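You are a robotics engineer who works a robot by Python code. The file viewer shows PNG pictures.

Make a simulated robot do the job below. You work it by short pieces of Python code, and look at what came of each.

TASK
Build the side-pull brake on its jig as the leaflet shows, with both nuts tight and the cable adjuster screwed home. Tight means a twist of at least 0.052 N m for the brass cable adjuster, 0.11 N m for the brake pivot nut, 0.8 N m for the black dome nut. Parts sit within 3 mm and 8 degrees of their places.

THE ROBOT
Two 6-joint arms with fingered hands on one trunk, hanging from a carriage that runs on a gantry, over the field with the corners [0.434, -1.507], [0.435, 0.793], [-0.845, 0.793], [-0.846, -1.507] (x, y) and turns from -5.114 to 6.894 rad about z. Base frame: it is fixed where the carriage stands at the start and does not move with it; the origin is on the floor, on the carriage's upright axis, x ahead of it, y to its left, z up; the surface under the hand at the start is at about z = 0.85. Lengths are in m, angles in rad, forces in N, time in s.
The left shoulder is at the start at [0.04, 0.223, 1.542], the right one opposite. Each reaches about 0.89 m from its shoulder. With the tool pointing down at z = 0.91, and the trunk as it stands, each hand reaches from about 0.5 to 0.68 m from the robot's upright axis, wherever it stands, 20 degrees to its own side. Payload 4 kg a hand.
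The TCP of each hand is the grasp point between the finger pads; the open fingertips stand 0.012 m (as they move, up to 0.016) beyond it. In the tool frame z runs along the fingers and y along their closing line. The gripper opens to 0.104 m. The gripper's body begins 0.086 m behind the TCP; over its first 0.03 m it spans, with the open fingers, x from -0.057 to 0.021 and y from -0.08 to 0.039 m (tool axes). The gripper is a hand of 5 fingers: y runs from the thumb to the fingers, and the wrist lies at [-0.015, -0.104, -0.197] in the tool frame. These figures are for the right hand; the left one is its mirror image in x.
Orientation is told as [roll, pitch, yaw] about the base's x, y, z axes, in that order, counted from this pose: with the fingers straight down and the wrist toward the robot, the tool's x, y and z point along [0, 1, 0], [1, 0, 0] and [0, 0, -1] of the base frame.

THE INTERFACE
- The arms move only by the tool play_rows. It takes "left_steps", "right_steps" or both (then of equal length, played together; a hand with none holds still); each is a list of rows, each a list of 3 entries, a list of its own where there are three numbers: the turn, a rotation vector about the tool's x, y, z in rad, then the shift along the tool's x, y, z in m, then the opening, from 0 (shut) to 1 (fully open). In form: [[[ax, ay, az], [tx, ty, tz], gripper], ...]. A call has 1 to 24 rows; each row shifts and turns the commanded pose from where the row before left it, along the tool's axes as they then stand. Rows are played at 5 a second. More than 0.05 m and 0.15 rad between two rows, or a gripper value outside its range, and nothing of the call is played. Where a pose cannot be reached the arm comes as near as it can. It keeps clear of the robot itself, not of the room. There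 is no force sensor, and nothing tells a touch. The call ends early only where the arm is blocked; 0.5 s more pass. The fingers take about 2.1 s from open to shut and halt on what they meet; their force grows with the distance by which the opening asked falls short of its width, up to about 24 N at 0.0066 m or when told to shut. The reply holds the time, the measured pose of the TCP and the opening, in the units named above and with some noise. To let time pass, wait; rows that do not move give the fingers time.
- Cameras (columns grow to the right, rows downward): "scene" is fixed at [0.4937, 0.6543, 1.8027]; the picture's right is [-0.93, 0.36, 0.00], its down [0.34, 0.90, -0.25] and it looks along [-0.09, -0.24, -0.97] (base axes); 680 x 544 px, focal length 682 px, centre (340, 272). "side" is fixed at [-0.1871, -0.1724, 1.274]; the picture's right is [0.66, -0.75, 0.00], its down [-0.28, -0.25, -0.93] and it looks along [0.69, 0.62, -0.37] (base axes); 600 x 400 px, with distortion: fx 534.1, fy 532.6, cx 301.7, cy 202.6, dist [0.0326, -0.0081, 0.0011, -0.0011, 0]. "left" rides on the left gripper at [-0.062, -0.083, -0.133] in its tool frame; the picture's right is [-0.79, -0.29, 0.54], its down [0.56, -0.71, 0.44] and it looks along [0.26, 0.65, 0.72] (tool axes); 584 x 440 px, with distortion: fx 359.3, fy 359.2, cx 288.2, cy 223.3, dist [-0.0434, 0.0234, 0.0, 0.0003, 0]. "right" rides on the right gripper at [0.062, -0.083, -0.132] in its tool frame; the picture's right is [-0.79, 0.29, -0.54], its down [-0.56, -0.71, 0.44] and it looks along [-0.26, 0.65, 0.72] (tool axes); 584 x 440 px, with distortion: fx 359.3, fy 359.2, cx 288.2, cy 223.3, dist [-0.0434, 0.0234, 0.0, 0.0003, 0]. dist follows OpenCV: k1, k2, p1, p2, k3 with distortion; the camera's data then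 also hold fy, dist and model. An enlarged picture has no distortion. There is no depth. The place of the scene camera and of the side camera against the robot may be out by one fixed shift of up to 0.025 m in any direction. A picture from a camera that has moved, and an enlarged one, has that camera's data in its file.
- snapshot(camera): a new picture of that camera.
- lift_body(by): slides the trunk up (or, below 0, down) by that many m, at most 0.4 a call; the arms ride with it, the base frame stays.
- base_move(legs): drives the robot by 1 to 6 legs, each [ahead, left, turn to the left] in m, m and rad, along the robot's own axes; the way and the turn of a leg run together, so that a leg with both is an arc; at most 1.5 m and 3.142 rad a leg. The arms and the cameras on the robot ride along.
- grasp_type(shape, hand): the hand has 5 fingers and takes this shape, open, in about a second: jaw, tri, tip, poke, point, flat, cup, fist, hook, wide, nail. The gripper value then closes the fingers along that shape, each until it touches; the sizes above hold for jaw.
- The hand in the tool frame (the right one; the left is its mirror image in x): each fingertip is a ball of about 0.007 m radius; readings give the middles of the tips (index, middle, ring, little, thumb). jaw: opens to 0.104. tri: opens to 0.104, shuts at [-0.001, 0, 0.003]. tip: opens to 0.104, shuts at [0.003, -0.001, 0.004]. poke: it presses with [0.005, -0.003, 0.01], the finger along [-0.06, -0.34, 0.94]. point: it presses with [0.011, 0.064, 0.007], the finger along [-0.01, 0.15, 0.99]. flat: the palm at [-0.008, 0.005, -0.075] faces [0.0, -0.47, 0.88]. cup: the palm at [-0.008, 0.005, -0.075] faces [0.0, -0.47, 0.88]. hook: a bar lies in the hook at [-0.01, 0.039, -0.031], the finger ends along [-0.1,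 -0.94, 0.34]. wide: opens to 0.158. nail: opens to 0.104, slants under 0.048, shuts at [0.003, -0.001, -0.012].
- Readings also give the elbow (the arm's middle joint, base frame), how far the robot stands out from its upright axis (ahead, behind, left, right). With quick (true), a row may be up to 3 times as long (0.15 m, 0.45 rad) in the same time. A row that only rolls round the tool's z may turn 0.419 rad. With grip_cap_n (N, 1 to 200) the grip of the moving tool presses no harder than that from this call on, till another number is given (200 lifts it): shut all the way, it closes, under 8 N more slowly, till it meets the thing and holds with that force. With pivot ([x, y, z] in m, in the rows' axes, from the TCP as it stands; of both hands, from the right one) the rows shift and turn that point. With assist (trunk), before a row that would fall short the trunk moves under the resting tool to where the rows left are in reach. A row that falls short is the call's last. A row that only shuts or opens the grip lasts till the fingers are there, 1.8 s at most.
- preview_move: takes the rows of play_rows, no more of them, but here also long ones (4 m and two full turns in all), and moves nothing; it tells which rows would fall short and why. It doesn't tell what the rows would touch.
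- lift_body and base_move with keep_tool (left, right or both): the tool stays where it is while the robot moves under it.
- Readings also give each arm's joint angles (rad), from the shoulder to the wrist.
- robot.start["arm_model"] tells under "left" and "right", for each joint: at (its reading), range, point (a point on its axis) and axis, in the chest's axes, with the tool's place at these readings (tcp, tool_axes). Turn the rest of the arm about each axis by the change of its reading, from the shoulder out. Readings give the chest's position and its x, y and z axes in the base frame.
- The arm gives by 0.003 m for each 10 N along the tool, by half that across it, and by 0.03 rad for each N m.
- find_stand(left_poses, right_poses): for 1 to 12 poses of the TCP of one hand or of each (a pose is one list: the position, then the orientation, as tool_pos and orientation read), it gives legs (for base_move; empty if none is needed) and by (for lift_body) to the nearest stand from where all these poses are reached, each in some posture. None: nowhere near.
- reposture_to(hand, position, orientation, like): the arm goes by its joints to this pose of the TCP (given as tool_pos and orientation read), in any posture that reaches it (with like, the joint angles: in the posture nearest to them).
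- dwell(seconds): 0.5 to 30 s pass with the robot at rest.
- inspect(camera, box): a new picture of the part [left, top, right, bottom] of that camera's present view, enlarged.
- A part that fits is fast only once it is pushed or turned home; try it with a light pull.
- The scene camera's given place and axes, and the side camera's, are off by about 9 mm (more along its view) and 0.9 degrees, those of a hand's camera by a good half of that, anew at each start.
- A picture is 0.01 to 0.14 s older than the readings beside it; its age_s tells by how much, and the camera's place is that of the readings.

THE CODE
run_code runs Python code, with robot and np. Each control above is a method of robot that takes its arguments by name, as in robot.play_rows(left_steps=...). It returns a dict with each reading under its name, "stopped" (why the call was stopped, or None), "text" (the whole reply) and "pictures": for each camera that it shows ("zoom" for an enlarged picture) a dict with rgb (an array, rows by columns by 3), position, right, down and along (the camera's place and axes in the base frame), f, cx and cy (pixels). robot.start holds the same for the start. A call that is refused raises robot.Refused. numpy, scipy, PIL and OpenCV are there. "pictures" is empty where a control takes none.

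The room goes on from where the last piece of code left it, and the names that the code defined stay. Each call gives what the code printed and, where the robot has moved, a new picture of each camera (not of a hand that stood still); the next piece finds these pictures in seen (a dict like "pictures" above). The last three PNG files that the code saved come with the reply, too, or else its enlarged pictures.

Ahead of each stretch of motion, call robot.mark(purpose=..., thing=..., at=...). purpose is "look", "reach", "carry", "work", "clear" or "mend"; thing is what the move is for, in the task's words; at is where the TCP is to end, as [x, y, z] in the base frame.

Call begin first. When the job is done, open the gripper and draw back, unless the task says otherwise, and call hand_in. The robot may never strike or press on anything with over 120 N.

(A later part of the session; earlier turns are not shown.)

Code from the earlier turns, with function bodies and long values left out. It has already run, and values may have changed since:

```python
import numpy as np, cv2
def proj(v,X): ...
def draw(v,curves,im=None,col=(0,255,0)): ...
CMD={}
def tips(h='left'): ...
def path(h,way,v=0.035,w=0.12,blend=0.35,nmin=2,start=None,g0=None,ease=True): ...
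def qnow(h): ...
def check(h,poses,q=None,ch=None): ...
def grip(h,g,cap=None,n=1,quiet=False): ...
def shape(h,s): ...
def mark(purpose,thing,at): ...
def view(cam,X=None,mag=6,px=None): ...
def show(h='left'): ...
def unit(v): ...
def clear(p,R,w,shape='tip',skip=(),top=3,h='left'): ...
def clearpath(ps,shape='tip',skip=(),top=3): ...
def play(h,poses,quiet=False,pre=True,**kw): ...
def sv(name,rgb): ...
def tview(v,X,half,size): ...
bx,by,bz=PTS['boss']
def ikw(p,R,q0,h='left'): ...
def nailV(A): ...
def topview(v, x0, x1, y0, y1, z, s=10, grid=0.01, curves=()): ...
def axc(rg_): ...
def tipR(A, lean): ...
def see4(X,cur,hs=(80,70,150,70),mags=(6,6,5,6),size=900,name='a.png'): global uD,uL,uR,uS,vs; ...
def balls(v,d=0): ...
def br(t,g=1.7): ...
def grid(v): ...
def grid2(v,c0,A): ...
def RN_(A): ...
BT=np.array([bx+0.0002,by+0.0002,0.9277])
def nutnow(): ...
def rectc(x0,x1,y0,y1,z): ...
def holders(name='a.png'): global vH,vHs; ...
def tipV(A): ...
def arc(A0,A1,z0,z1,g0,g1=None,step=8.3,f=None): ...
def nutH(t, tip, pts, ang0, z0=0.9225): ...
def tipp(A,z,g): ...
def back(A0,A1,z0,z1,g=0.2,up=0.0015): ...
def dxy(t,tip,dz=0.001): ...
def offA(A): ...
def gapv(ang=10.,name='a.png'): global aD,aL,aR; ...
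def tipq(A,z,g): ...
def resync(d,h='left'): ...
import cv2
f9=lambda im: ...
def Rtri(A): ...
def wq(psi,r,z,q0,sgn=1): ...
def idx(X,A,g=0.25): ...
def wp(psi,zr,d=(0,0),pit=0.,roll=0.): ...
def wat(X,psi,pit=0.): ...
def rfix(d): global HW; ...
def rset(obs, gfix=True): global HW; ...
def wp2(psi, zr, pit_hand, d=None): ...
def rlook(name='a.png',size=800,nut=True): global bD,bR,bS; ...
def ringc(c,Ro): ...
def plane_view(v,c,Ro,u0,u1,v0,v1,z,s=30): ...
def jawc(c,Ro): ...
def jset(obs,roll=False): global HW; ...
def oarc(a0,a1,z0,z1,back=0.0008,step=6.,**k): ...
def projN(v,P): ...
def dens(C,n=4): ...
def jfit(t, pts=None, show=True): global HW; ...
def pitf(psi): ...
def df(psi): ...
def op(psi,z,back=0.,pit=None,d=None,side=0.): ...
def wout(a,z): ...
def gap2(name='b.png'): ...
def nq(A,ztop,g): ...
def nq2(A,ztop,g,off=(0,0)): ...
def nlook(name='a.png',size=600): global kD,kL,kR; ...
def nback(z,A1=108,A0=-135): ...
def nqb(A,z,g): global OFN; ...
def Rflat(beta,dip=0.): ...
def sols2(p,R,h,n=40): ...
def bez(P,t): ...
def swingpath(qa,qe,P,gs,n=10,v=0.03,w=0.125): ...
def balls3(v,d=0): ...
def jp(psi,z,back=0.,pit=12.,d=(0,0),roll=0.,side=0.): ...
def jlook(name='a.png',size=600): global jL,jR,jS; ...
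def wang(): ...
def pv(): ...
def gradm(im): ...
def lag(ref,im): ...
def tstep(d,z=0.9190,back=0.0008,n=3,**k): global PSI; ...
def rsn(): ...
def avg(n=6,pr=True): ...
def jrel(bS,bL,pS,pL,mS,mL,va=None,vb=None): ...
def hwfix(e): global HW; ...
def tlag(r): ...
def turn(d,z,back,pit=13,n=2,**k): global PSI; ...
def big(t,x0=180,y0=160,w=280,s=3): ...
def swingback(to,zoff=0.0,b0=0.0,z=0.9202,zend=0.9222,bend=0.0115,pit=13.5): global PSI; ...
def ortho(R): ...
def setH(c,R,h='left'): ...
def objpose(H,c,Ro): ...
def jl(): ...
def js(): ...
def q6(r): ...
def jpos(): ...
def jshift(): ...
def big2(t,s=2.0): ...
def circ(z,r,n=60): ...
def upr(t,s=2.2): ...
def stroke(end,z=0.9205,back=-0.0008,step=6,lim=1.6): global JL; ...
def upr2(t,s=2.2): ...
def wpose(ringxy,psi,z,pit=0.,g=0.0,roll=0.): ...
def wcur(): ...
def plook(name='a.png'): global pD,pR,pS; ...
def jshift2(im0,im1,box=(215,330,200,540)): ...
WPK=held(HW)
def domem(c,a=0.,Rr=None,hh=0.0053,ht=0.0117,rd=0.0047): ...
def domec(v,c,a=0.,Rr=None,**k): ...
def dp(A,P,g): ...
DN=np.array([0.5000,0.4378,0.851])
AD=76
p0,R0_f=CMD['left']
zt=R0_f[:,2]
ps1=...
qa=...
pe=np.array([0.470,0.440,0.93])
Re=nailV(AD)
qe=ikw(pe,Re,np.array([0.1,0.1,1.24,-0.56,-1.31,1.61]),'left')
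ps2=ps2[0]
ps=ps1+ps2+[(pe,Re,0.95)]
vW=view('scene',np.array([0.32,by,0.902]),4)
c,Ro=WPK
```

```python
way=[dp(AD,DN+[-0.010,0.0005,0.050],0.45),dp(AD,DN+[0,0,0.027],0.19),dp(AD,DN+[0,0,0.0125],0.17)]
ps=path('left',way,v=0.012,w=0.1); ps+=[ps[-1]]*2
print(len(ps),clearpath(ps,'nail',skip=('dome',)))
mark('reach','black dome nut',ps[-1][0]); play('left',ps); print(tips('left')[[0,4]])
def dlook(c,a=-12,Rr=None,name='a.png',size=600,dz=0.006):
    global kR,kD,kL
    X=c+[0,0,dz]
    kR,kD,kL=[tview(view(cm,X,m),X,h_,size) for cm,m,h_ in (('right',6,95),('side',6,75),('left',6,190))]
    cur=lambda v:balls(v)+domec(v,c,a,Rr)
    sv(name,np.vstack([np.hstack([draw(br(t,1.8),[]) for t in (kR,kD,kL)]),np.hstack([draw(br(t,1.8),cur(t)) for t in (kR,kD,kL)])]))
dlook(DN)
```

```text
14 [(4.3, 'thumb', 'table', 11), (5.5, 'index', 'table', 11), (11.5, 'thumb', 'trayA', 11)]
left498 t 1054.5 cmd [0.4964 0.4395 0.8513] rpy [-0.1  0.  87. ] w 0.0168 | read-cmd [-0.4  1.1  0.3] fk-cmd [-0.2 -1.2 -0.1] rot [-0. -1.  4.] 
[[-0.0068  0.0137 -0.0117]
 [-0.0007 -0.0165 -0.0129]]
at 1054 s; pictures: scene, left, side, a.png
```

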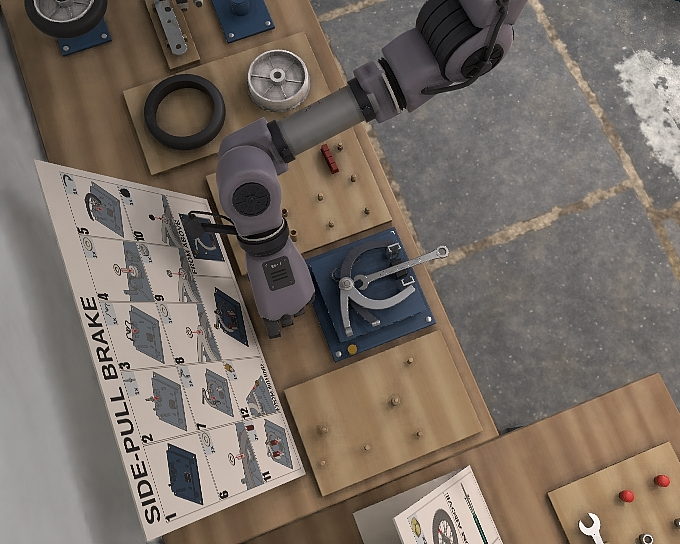

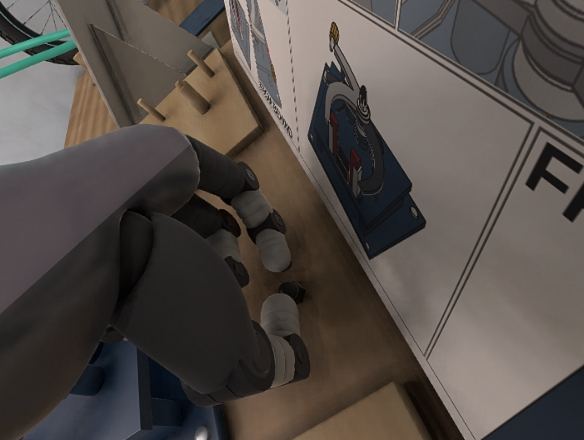

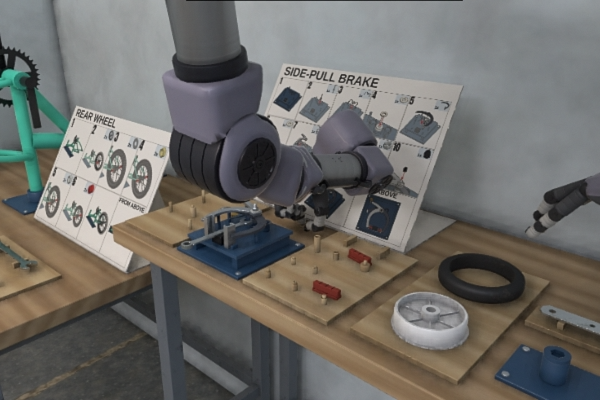

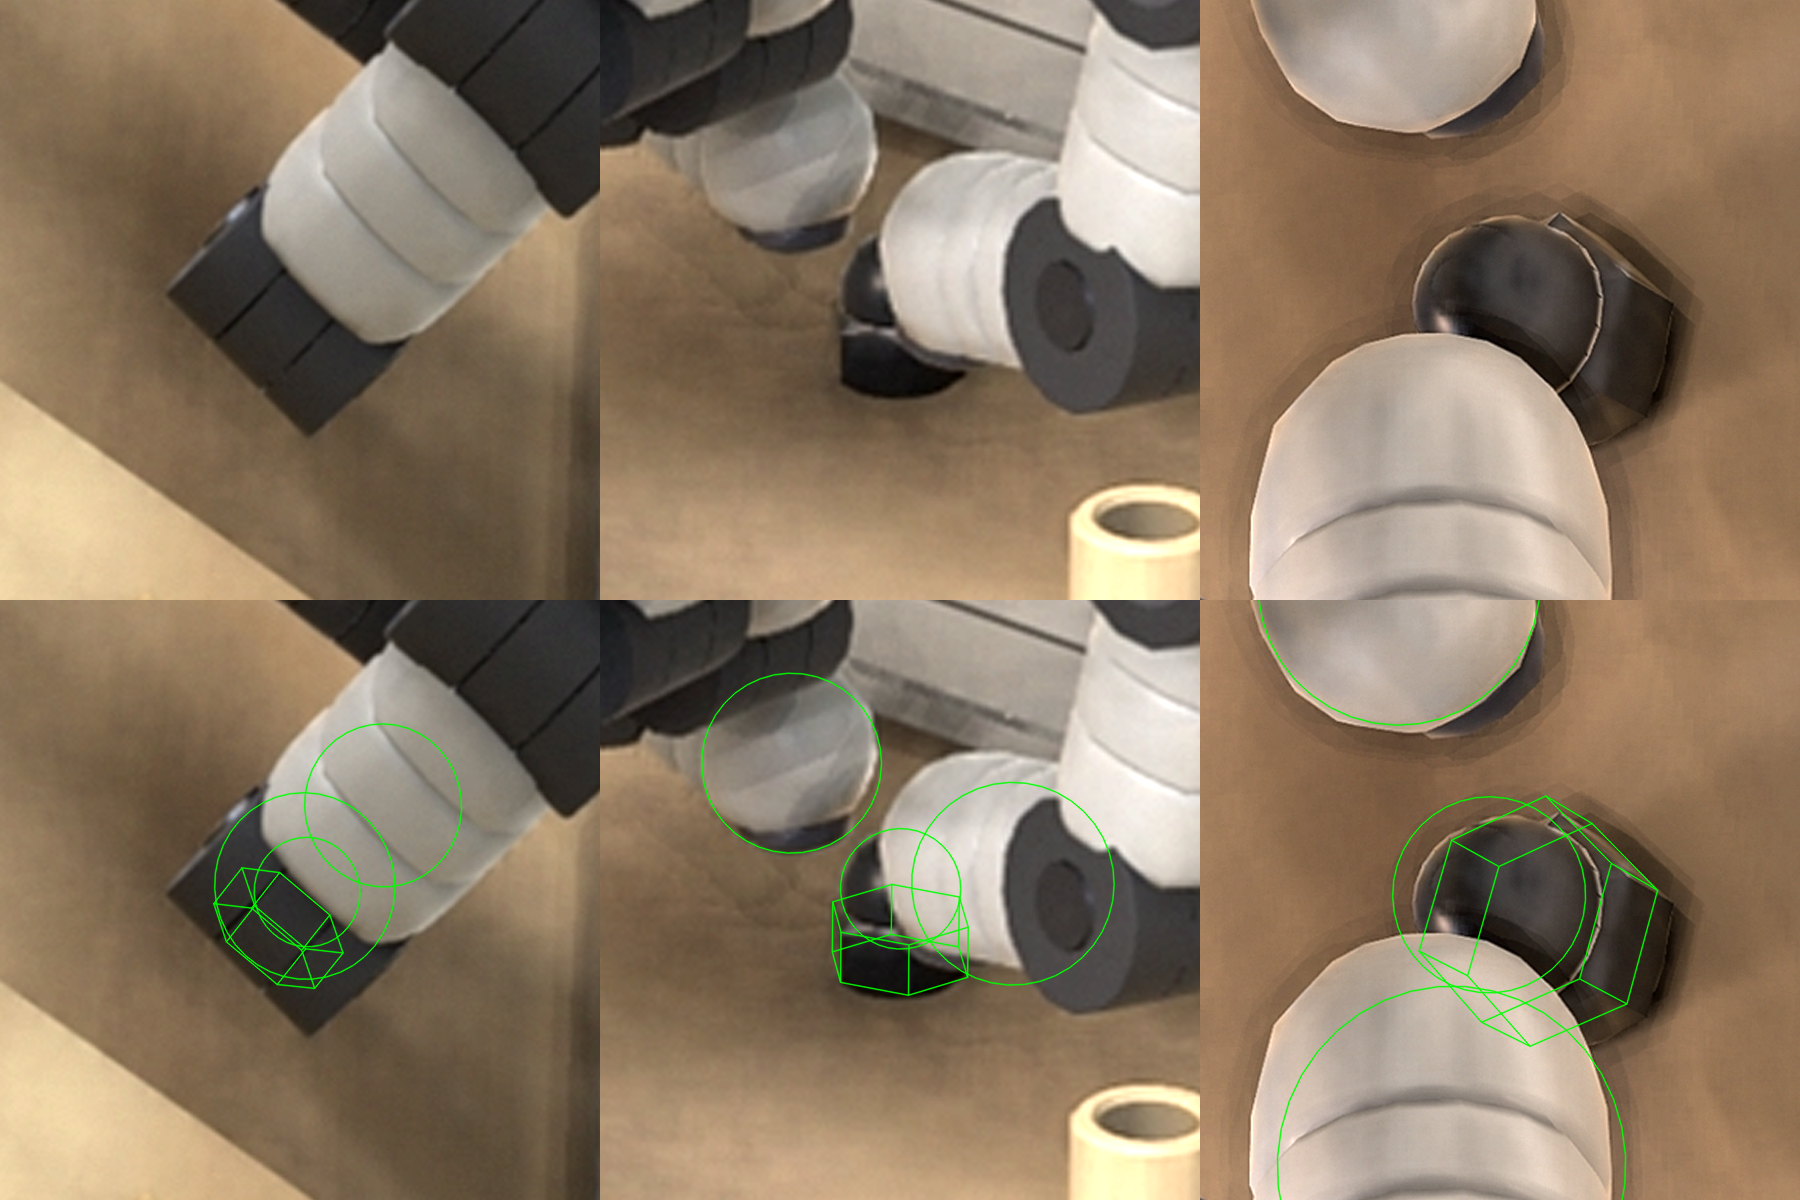

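```python
OD=np.array([0.0005,-0.0004,0])
ps=[dp(AD,DN+OD+[0,0,z],g) for z,g in ((0.0105,0.16),(0.009,0.15),(0.0082,0.14),(0.0082,0.14))]
mark('reach','black dome nut',ps[-1][0]); play('left',ps); dlook(DN); print(tips('left')[[0,4]])
```

```text
left499 t 1055.8 cmd [0.4969 0.4391 0.847 ] rpy [-0.1  0.  87. ] w 0.016 | read-cmd [-1.1  1.1 -1.1] fk-cmd [ 0.2  0.1 -0. ] rot [-0. -1.  4.] 
[[-0.0068  0.0137 -0.0117]
 [-0.0007 -0.0165 -0.0129]]
at 1056 s; pictures: scene, left, side, a.png
```

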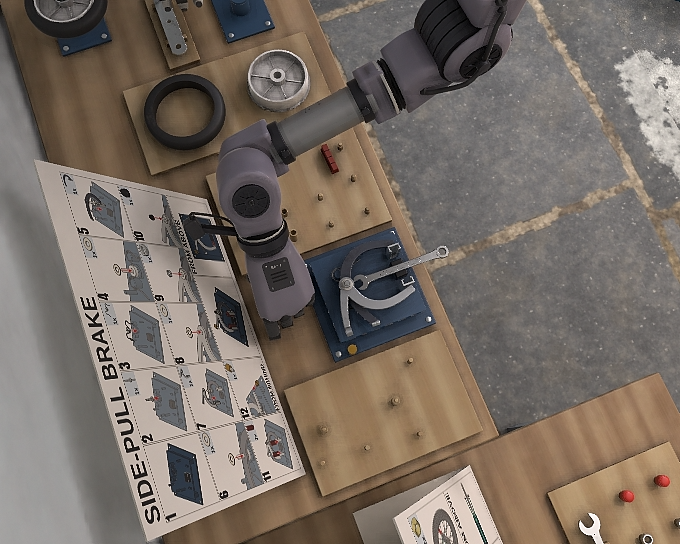

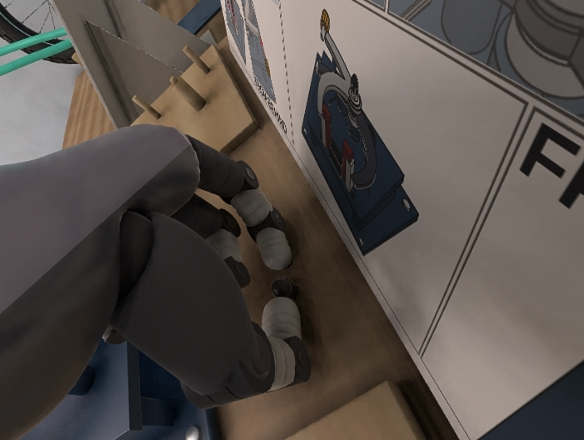

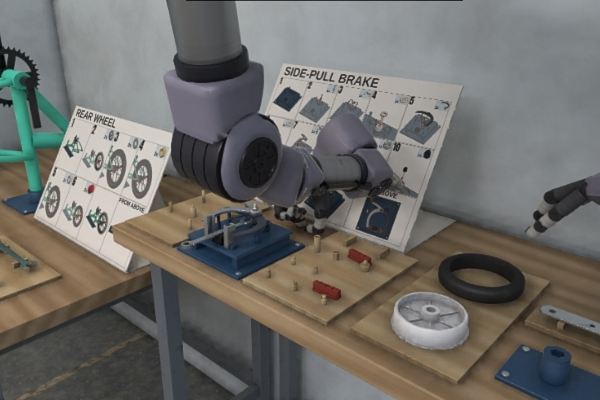

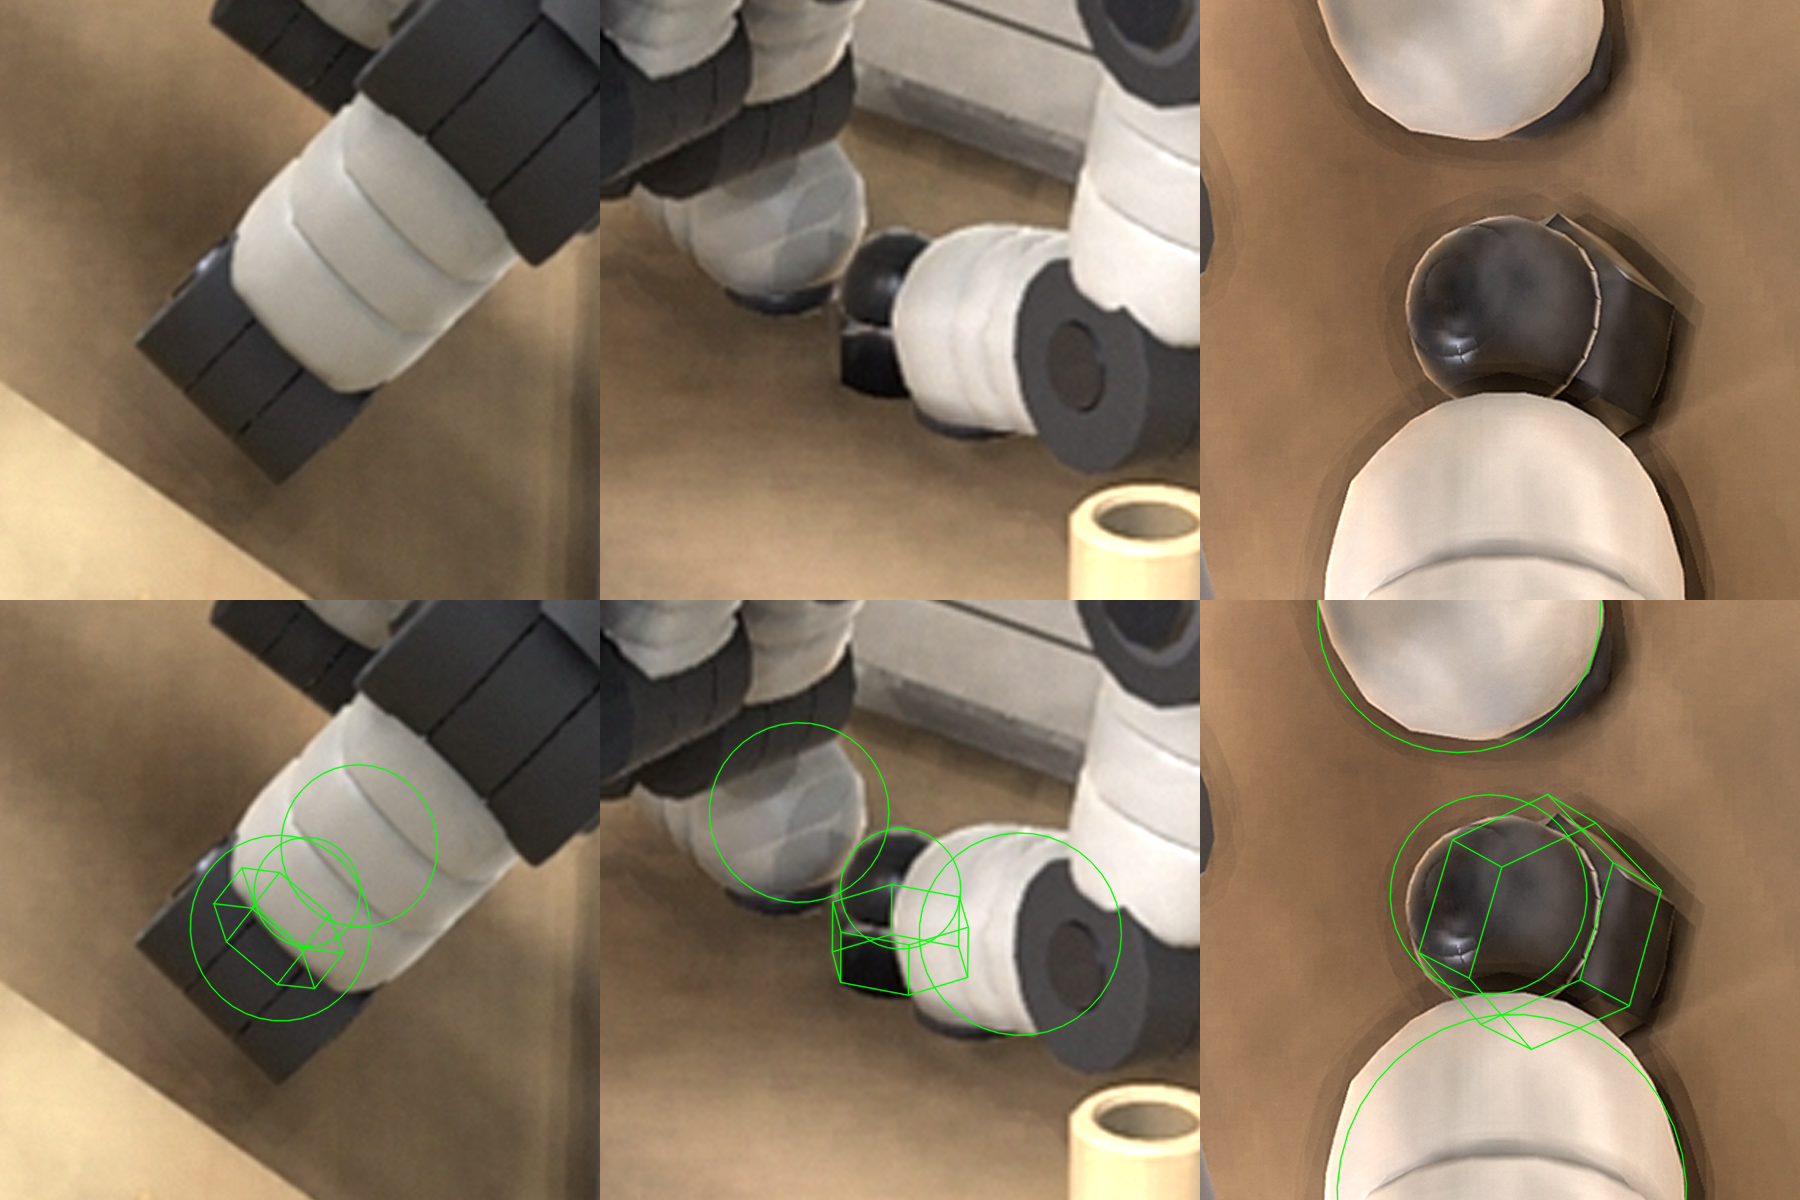

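```python
ax=np.array([np.cos(np.radians(AD)),np.sin(np.radians(AD)),0]); OD=OD-0.0012*ax
P_=DN+OD+[0,0,0.0077]
mark('reach','black dome nut',dp(AD,P_,0)[0])
play('left',[dp(AD,P_,0.14)]*2,True)
play('left',[dp(AD,P_,0.0)]*1,grip_cap_n=5) if False else grip('left',0.0,cap=5,n=2)
dlook(DN); print(tips('left')[[0,4]])
```

```text
left501 t 1057.8 cmd [0.4966 0.4379 0.8465] rpy [-0.1  0.  87. ] w 0.0052 | read-cmd [-0.3  1.  -1.5] fk-cmd [0.4 0.2 1.2] rot [-0. -1.  4.] 
[[-0.0067  0.0077 -0.0123]
 [-0.0009 -0.0119 -0.0133]]
at 1058 s; pictures: scene, left, side, a.png
```

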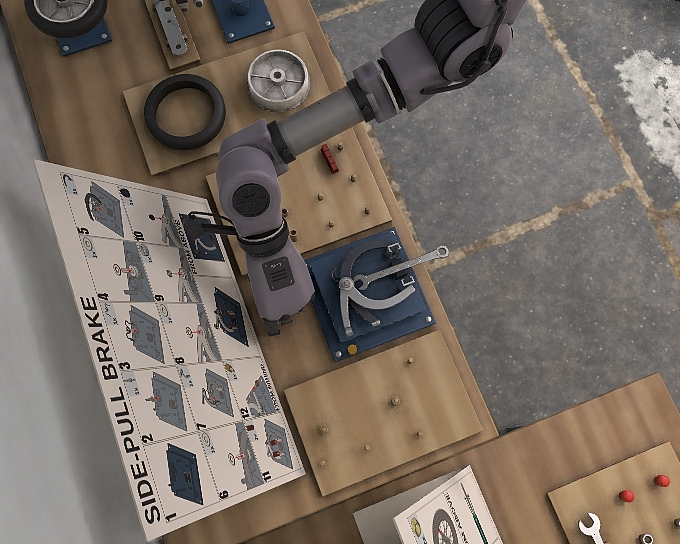

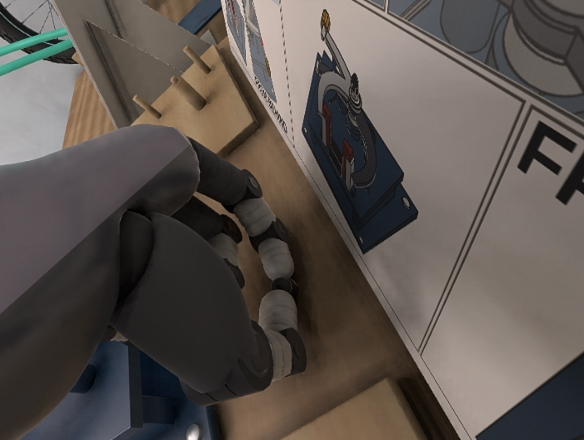

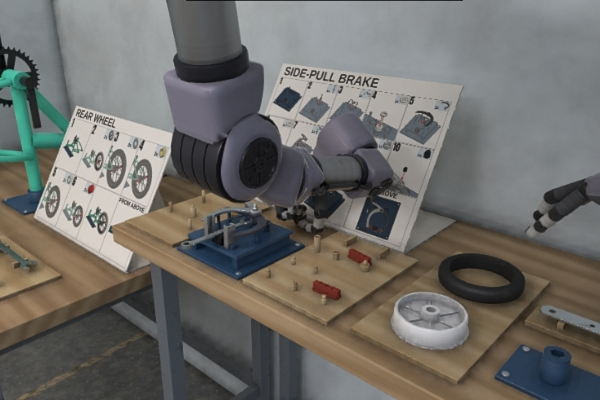

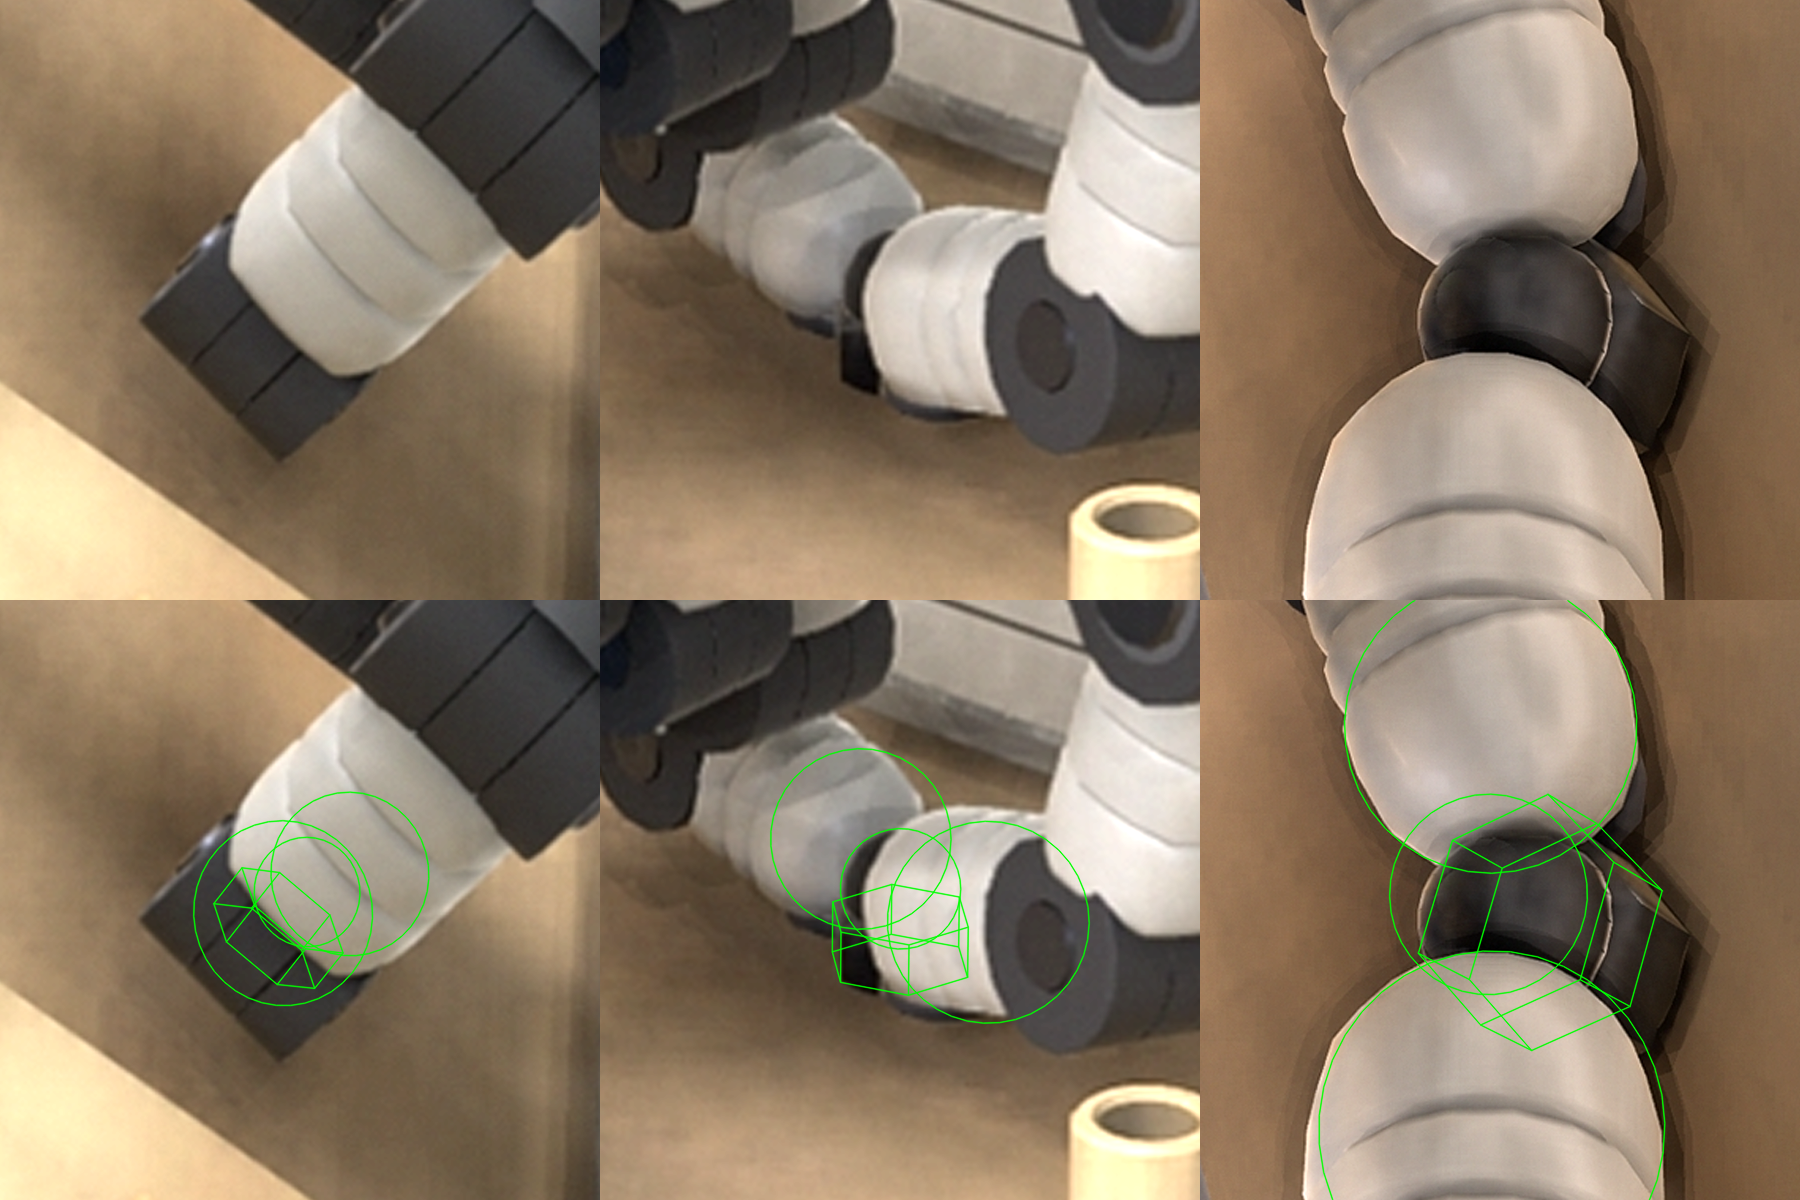

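```python
DT=np.array([-0.0040,-0.0020,-0.0035])   # first guess: centre of the nut's underside in the tool frame
def dq(A,P,g=0.): R=nailV(A); return (np.asarray(P)-R@DT,R,g)
p,R=CMD['left']
up_=[(p+[0,0,z],R,0.0) for z in (0.002,0.006,0.013,0.021)]
mark('carry','black dome nut',dq(-15,BT+[0,0,0.004])[0])
r=play('left',up_); 
way=[dq(62,[0.488,0.441,0.915]),dq(25,[0.44,0.452,0.955]),dq(-10,BT+[0.004,-0.001,0.018]),dq(-15,BT+[0,0,0.005])]
ps=path('left',way,v=0.022,w=0.13); ps+=[ps[-1]]
print(len(ps),clearpath(ps,'nail',skip=('dome',)))
p,R=CMD['left']; t=tview(view('left',p+R@DT,6),p+R@(DT+[0,0,-0.006]),190,600); sv('b.png',draw(br(t,1.8),[]))
if r['left_width']>0.0035:
    play('left',ps); p,R=CMD['left']; dlook(p+R@DT,a=-12-91,dz=0.002)
```

```text
left502 t 1059.0 cmd [0.4966 0.4379 0.8675] rpy [-0.1  0.  87. ] w 0.0051 | read-cmd [-0.9 -0.5 -2.9] fk-cmd [-0.2 -1.1 -0.7] rot [-0. -1.  4.] 
16 [(7.2, 'thumb', 'bolt', 14), (7.3, 'index', 'bolt', 14), (17.2, 'thumb', 'lt0', 14)]
left503 t 1062.5 cmd [0.3972 0.4664 0.9294] rpy [-0.1 -0.2 -3.9] w 0.0046 | read-cmd [-1.4  0.3  0. ] fk-cmd [-0.7 -1.4  0.4] rot [-2. -4.  6.]
at 1063 s; pictures: scene, left, side, b.png, a.png
```

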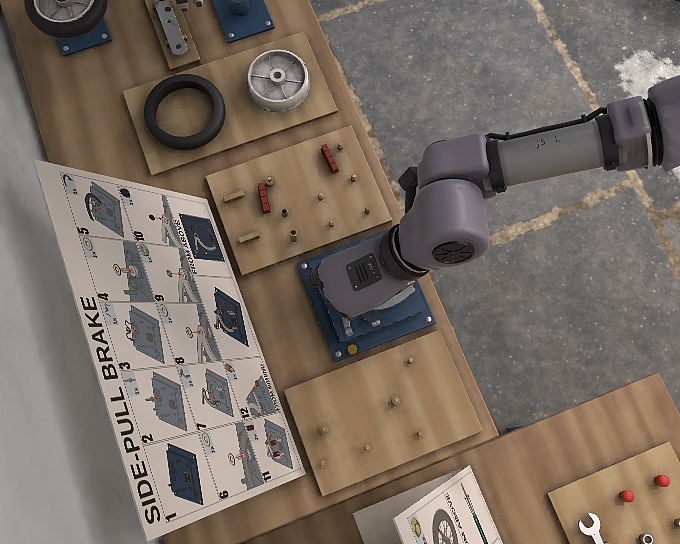

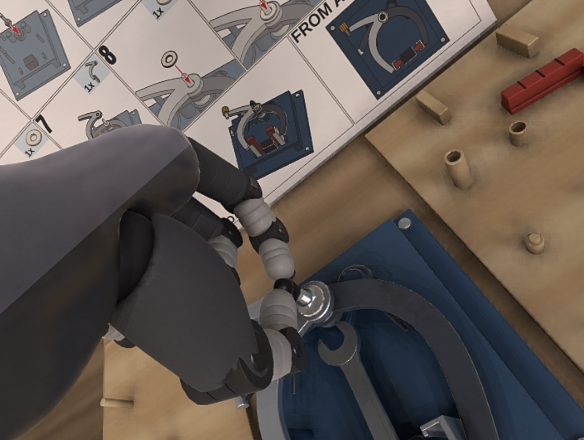

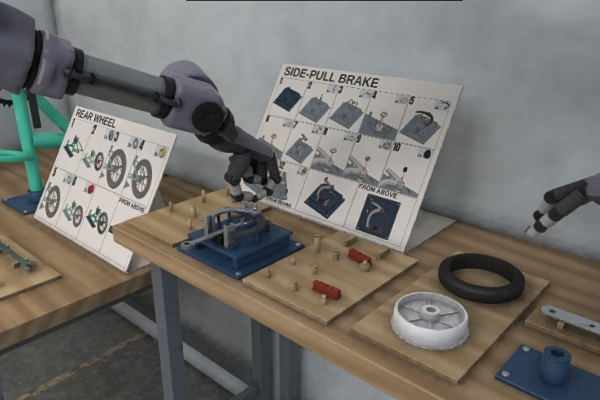

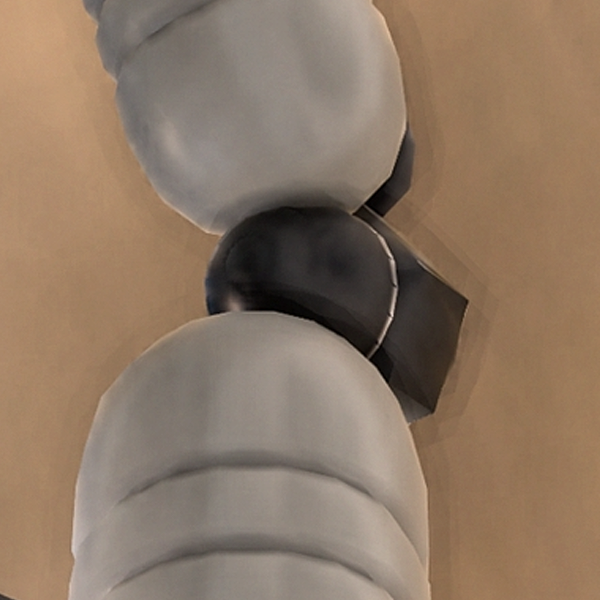

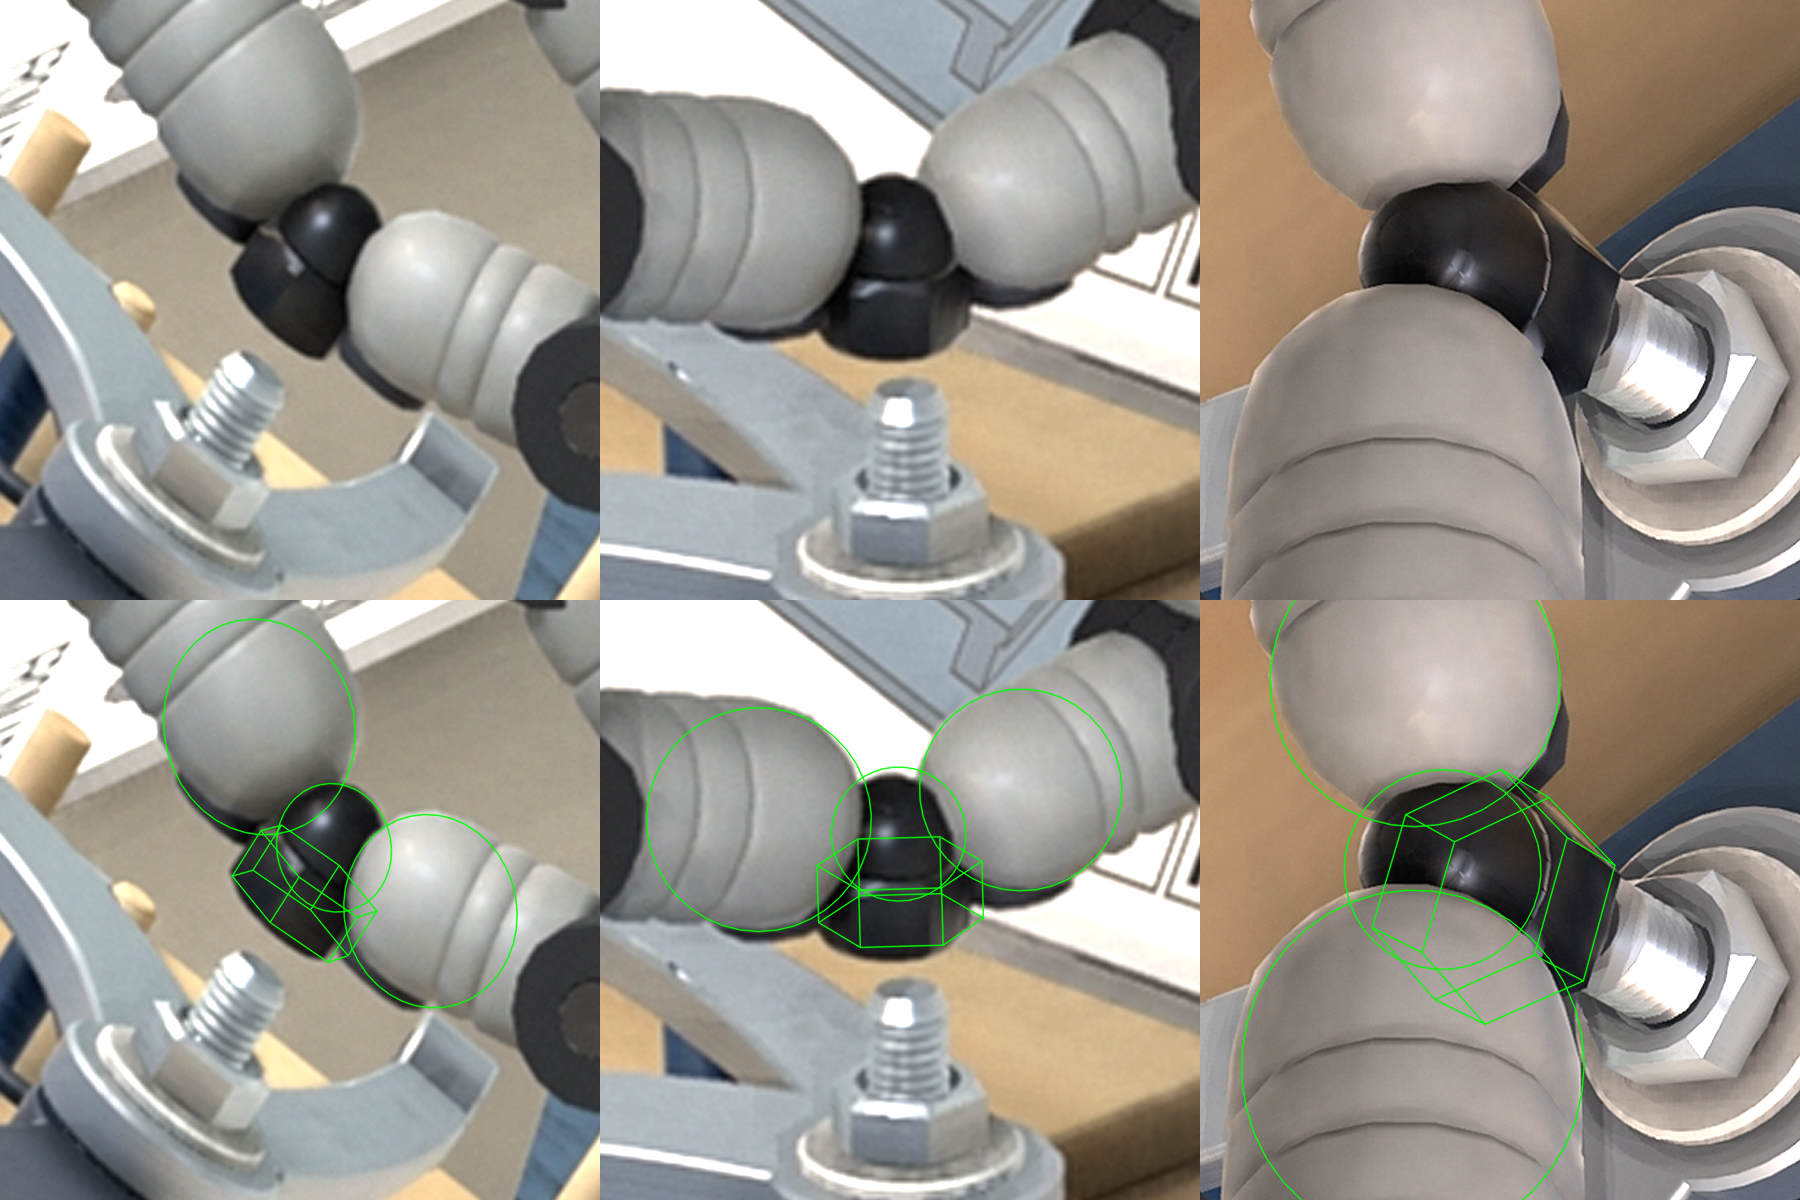

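```python
def upv(cam,X,ppm=36,W=600,H=900,gain=2.0,mag=6,lines=True):
    # picture of the upright plane through X that faces the camera: columns = sideways, rows = down; ppm pixels per mm
    v=view(cam,X,mag); o=np.array(v['position']) if 'position' in v else None
    d=unit((np.asarray(X)-o)*[1,1,0]); s=np.array([d[1],-d[0],0])
    cs=[(-1,-1),(1,-1),(1,1),(-1,1)]
    src=np.float32([proj(v,X+s*a*W/2/ppm*1e-3-np.array([0,0,b*H/2/ppm*1e-3])) for a,b in cs])
    M=cv2.getPerspectiveTransform(np.float32([[0,0],[W,0],[W,H],[0,H]]),src)
    im=cv2.warpPerspective(v['rgb'],M,(W,H),flags=cv2.INTER_CUBIC|cv2.WARP_INVERSE_MAP)
    im=(255*np.clip(im/255.*gain,0,1)**0.75).astype(np.uint8).copy()
    if lines:
        for k in range(-7,8):
            x=int(W/2+k*ppm)
            for y in range(0,H,40): cv2.line(im,(x,y),(x,y+(10 if k else 22)),(255,255,0) if k%5 else (255,0,0),1)
    return im,s
Xb=BT+[0,0,0.003]
(a,sR),(b,sD)=upv('right',Xb,gain=1.5),upv('side',Xb,gain=1.5); print(sR,sD); sv('a.png',np.hstack([a,b]))
```

```text
[ 0.999  -0.0444  0.    ] [ 0.7372 -0.6757  0.    ]
at 1063 s; pictures: a.png
```

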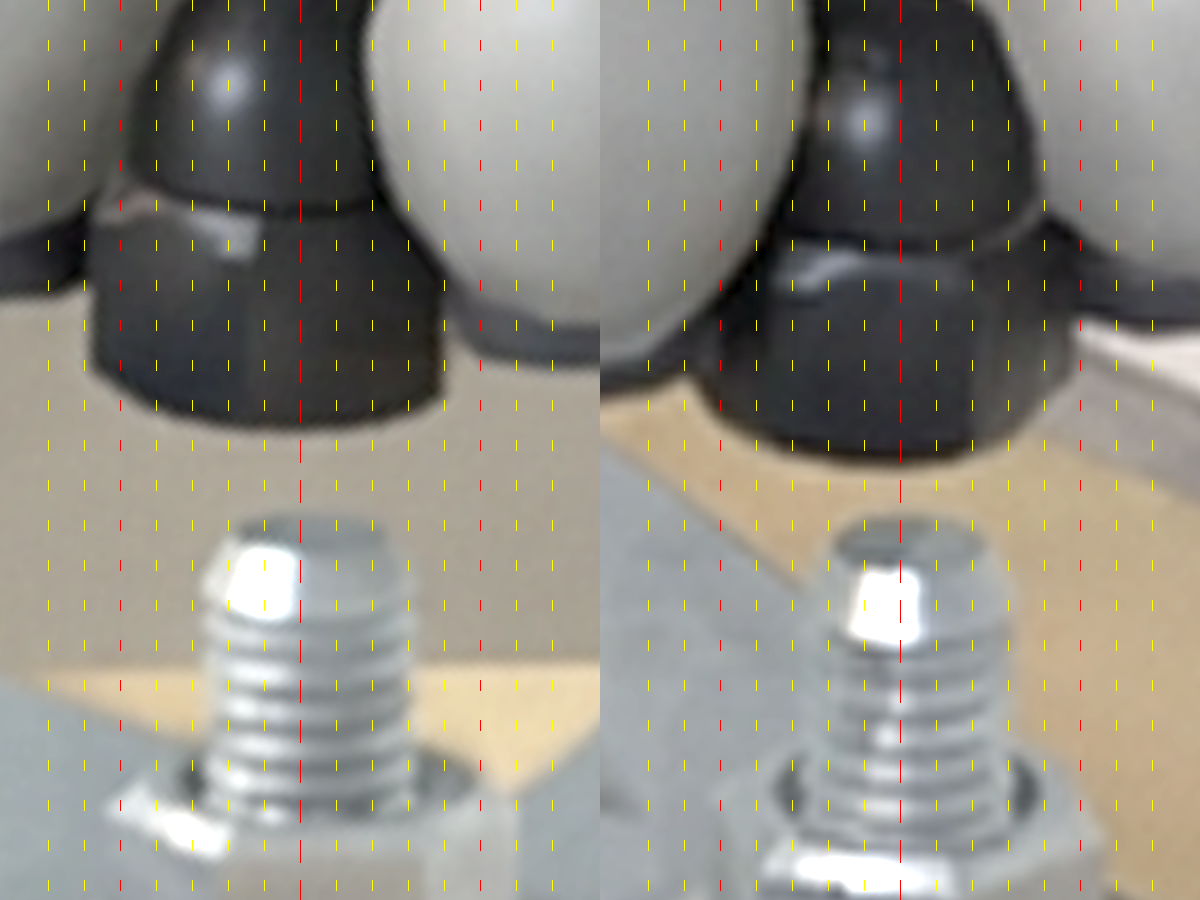

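```python
p,R=CMD['left']
ps=[(p+[0.0008,0,-0.0015],R,0.),(p+[0.0012,-0.0001,-0.003],R,0.),(p+[0.0012,-0.0001,-0.0035],R,0.),(p+[0.0012,-0.0001,-0.0035],R,0.)]
mark('carry','black dome nut',ps[-1][0]); play('left',ps)
(a,sR),(b,sD)=upv('right',Xb,gain=1.5),upv('side',Xb,gain=1.5); sv('a.png',np.hstack([a,b]))
```

```text
left504 t 1063.4 cmd [0.3984 0.4663 0.9259] rpy [-0.1 -0.1 -3.9] w 0.0046 | read-cmd [-1.9  0.5 -0.4] fk-cmd [ 0.4 -2.2  0.9] rot [-2. -2.  6.]
at 1063 s; pictures: scene, left, side, a.png
```

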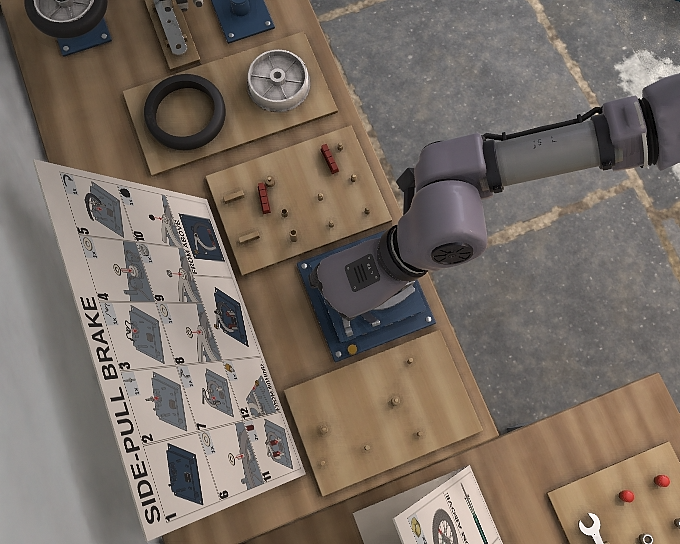

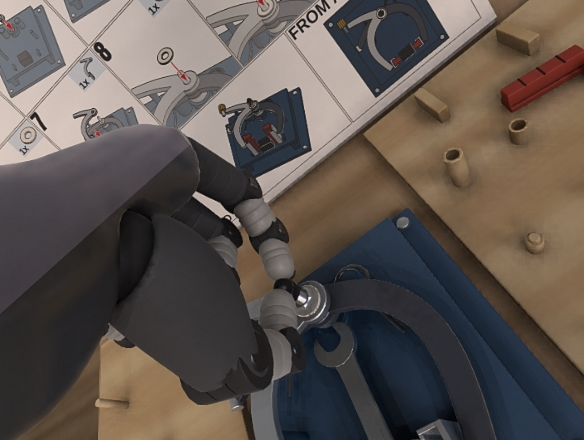

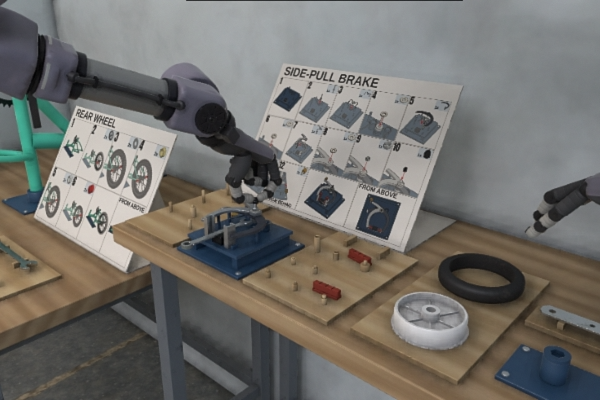

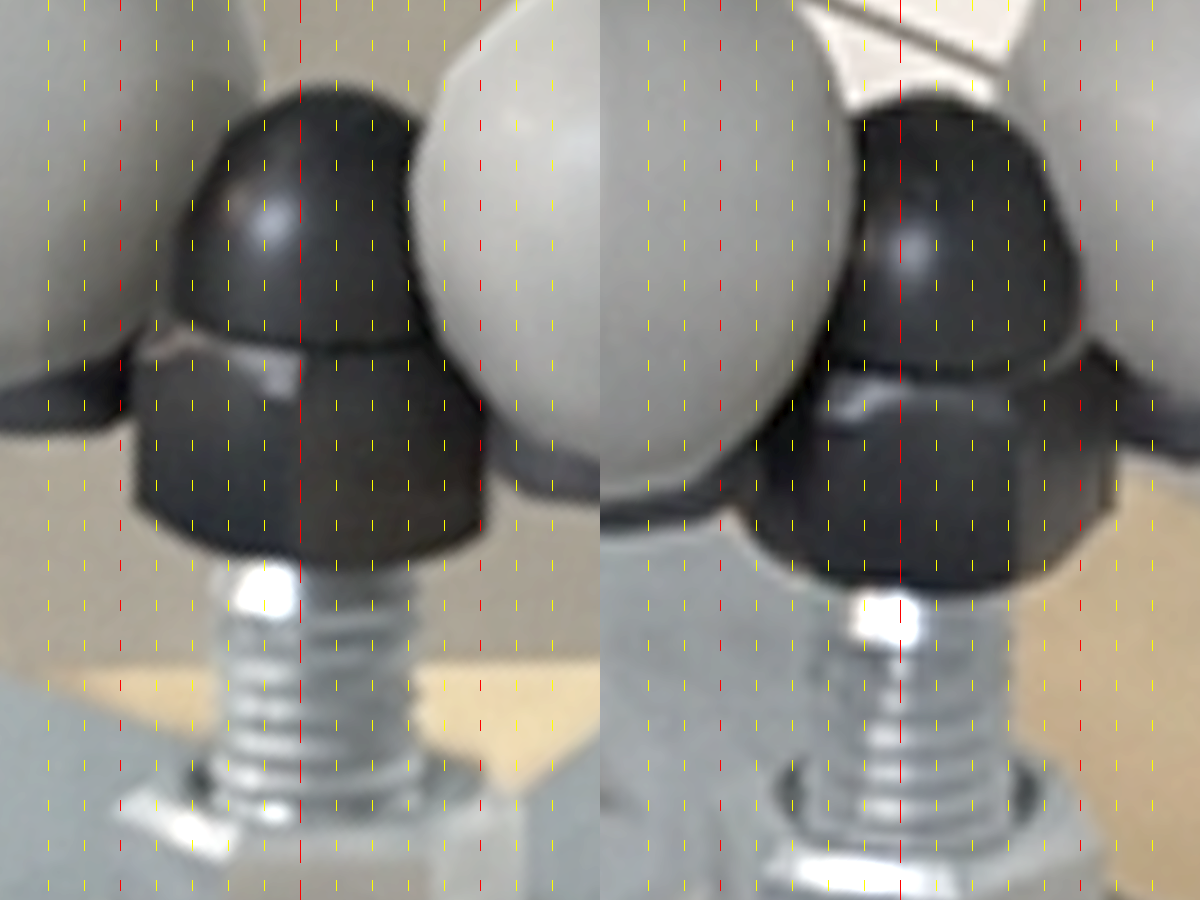

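```python
p,R=CMD['left']; d=np.array([0.0001,0.0004,0])
ps=[(p+d+[0,0,z],R,0.) for z in (-0.0005,-0.0013,-0.0022,-0.003,-0.003)]
mark('carry','black dome nut',ps[-1][0]); play('left',ps)
Xb=BT+[0,0,0.0005]
(a,sR),(b,sD)=upv('right',Xb,gain=1.5),upv('side',Xb,gain=1.5); sv('a.png',np.hstack([a,b]))
```

```text
left505 t 1064.5 cmd [0.3985 0.4667 0.9229] rpy [-0.1 -0.2 -3.9] w 0.0051 | read-cmd [-0.2 -0.9  0.9] fk-cmd [ 0.3 -2.7  1.3] rot [-2. -4.  6.]
at 1065 s; pictures: scene, side, a.png
```

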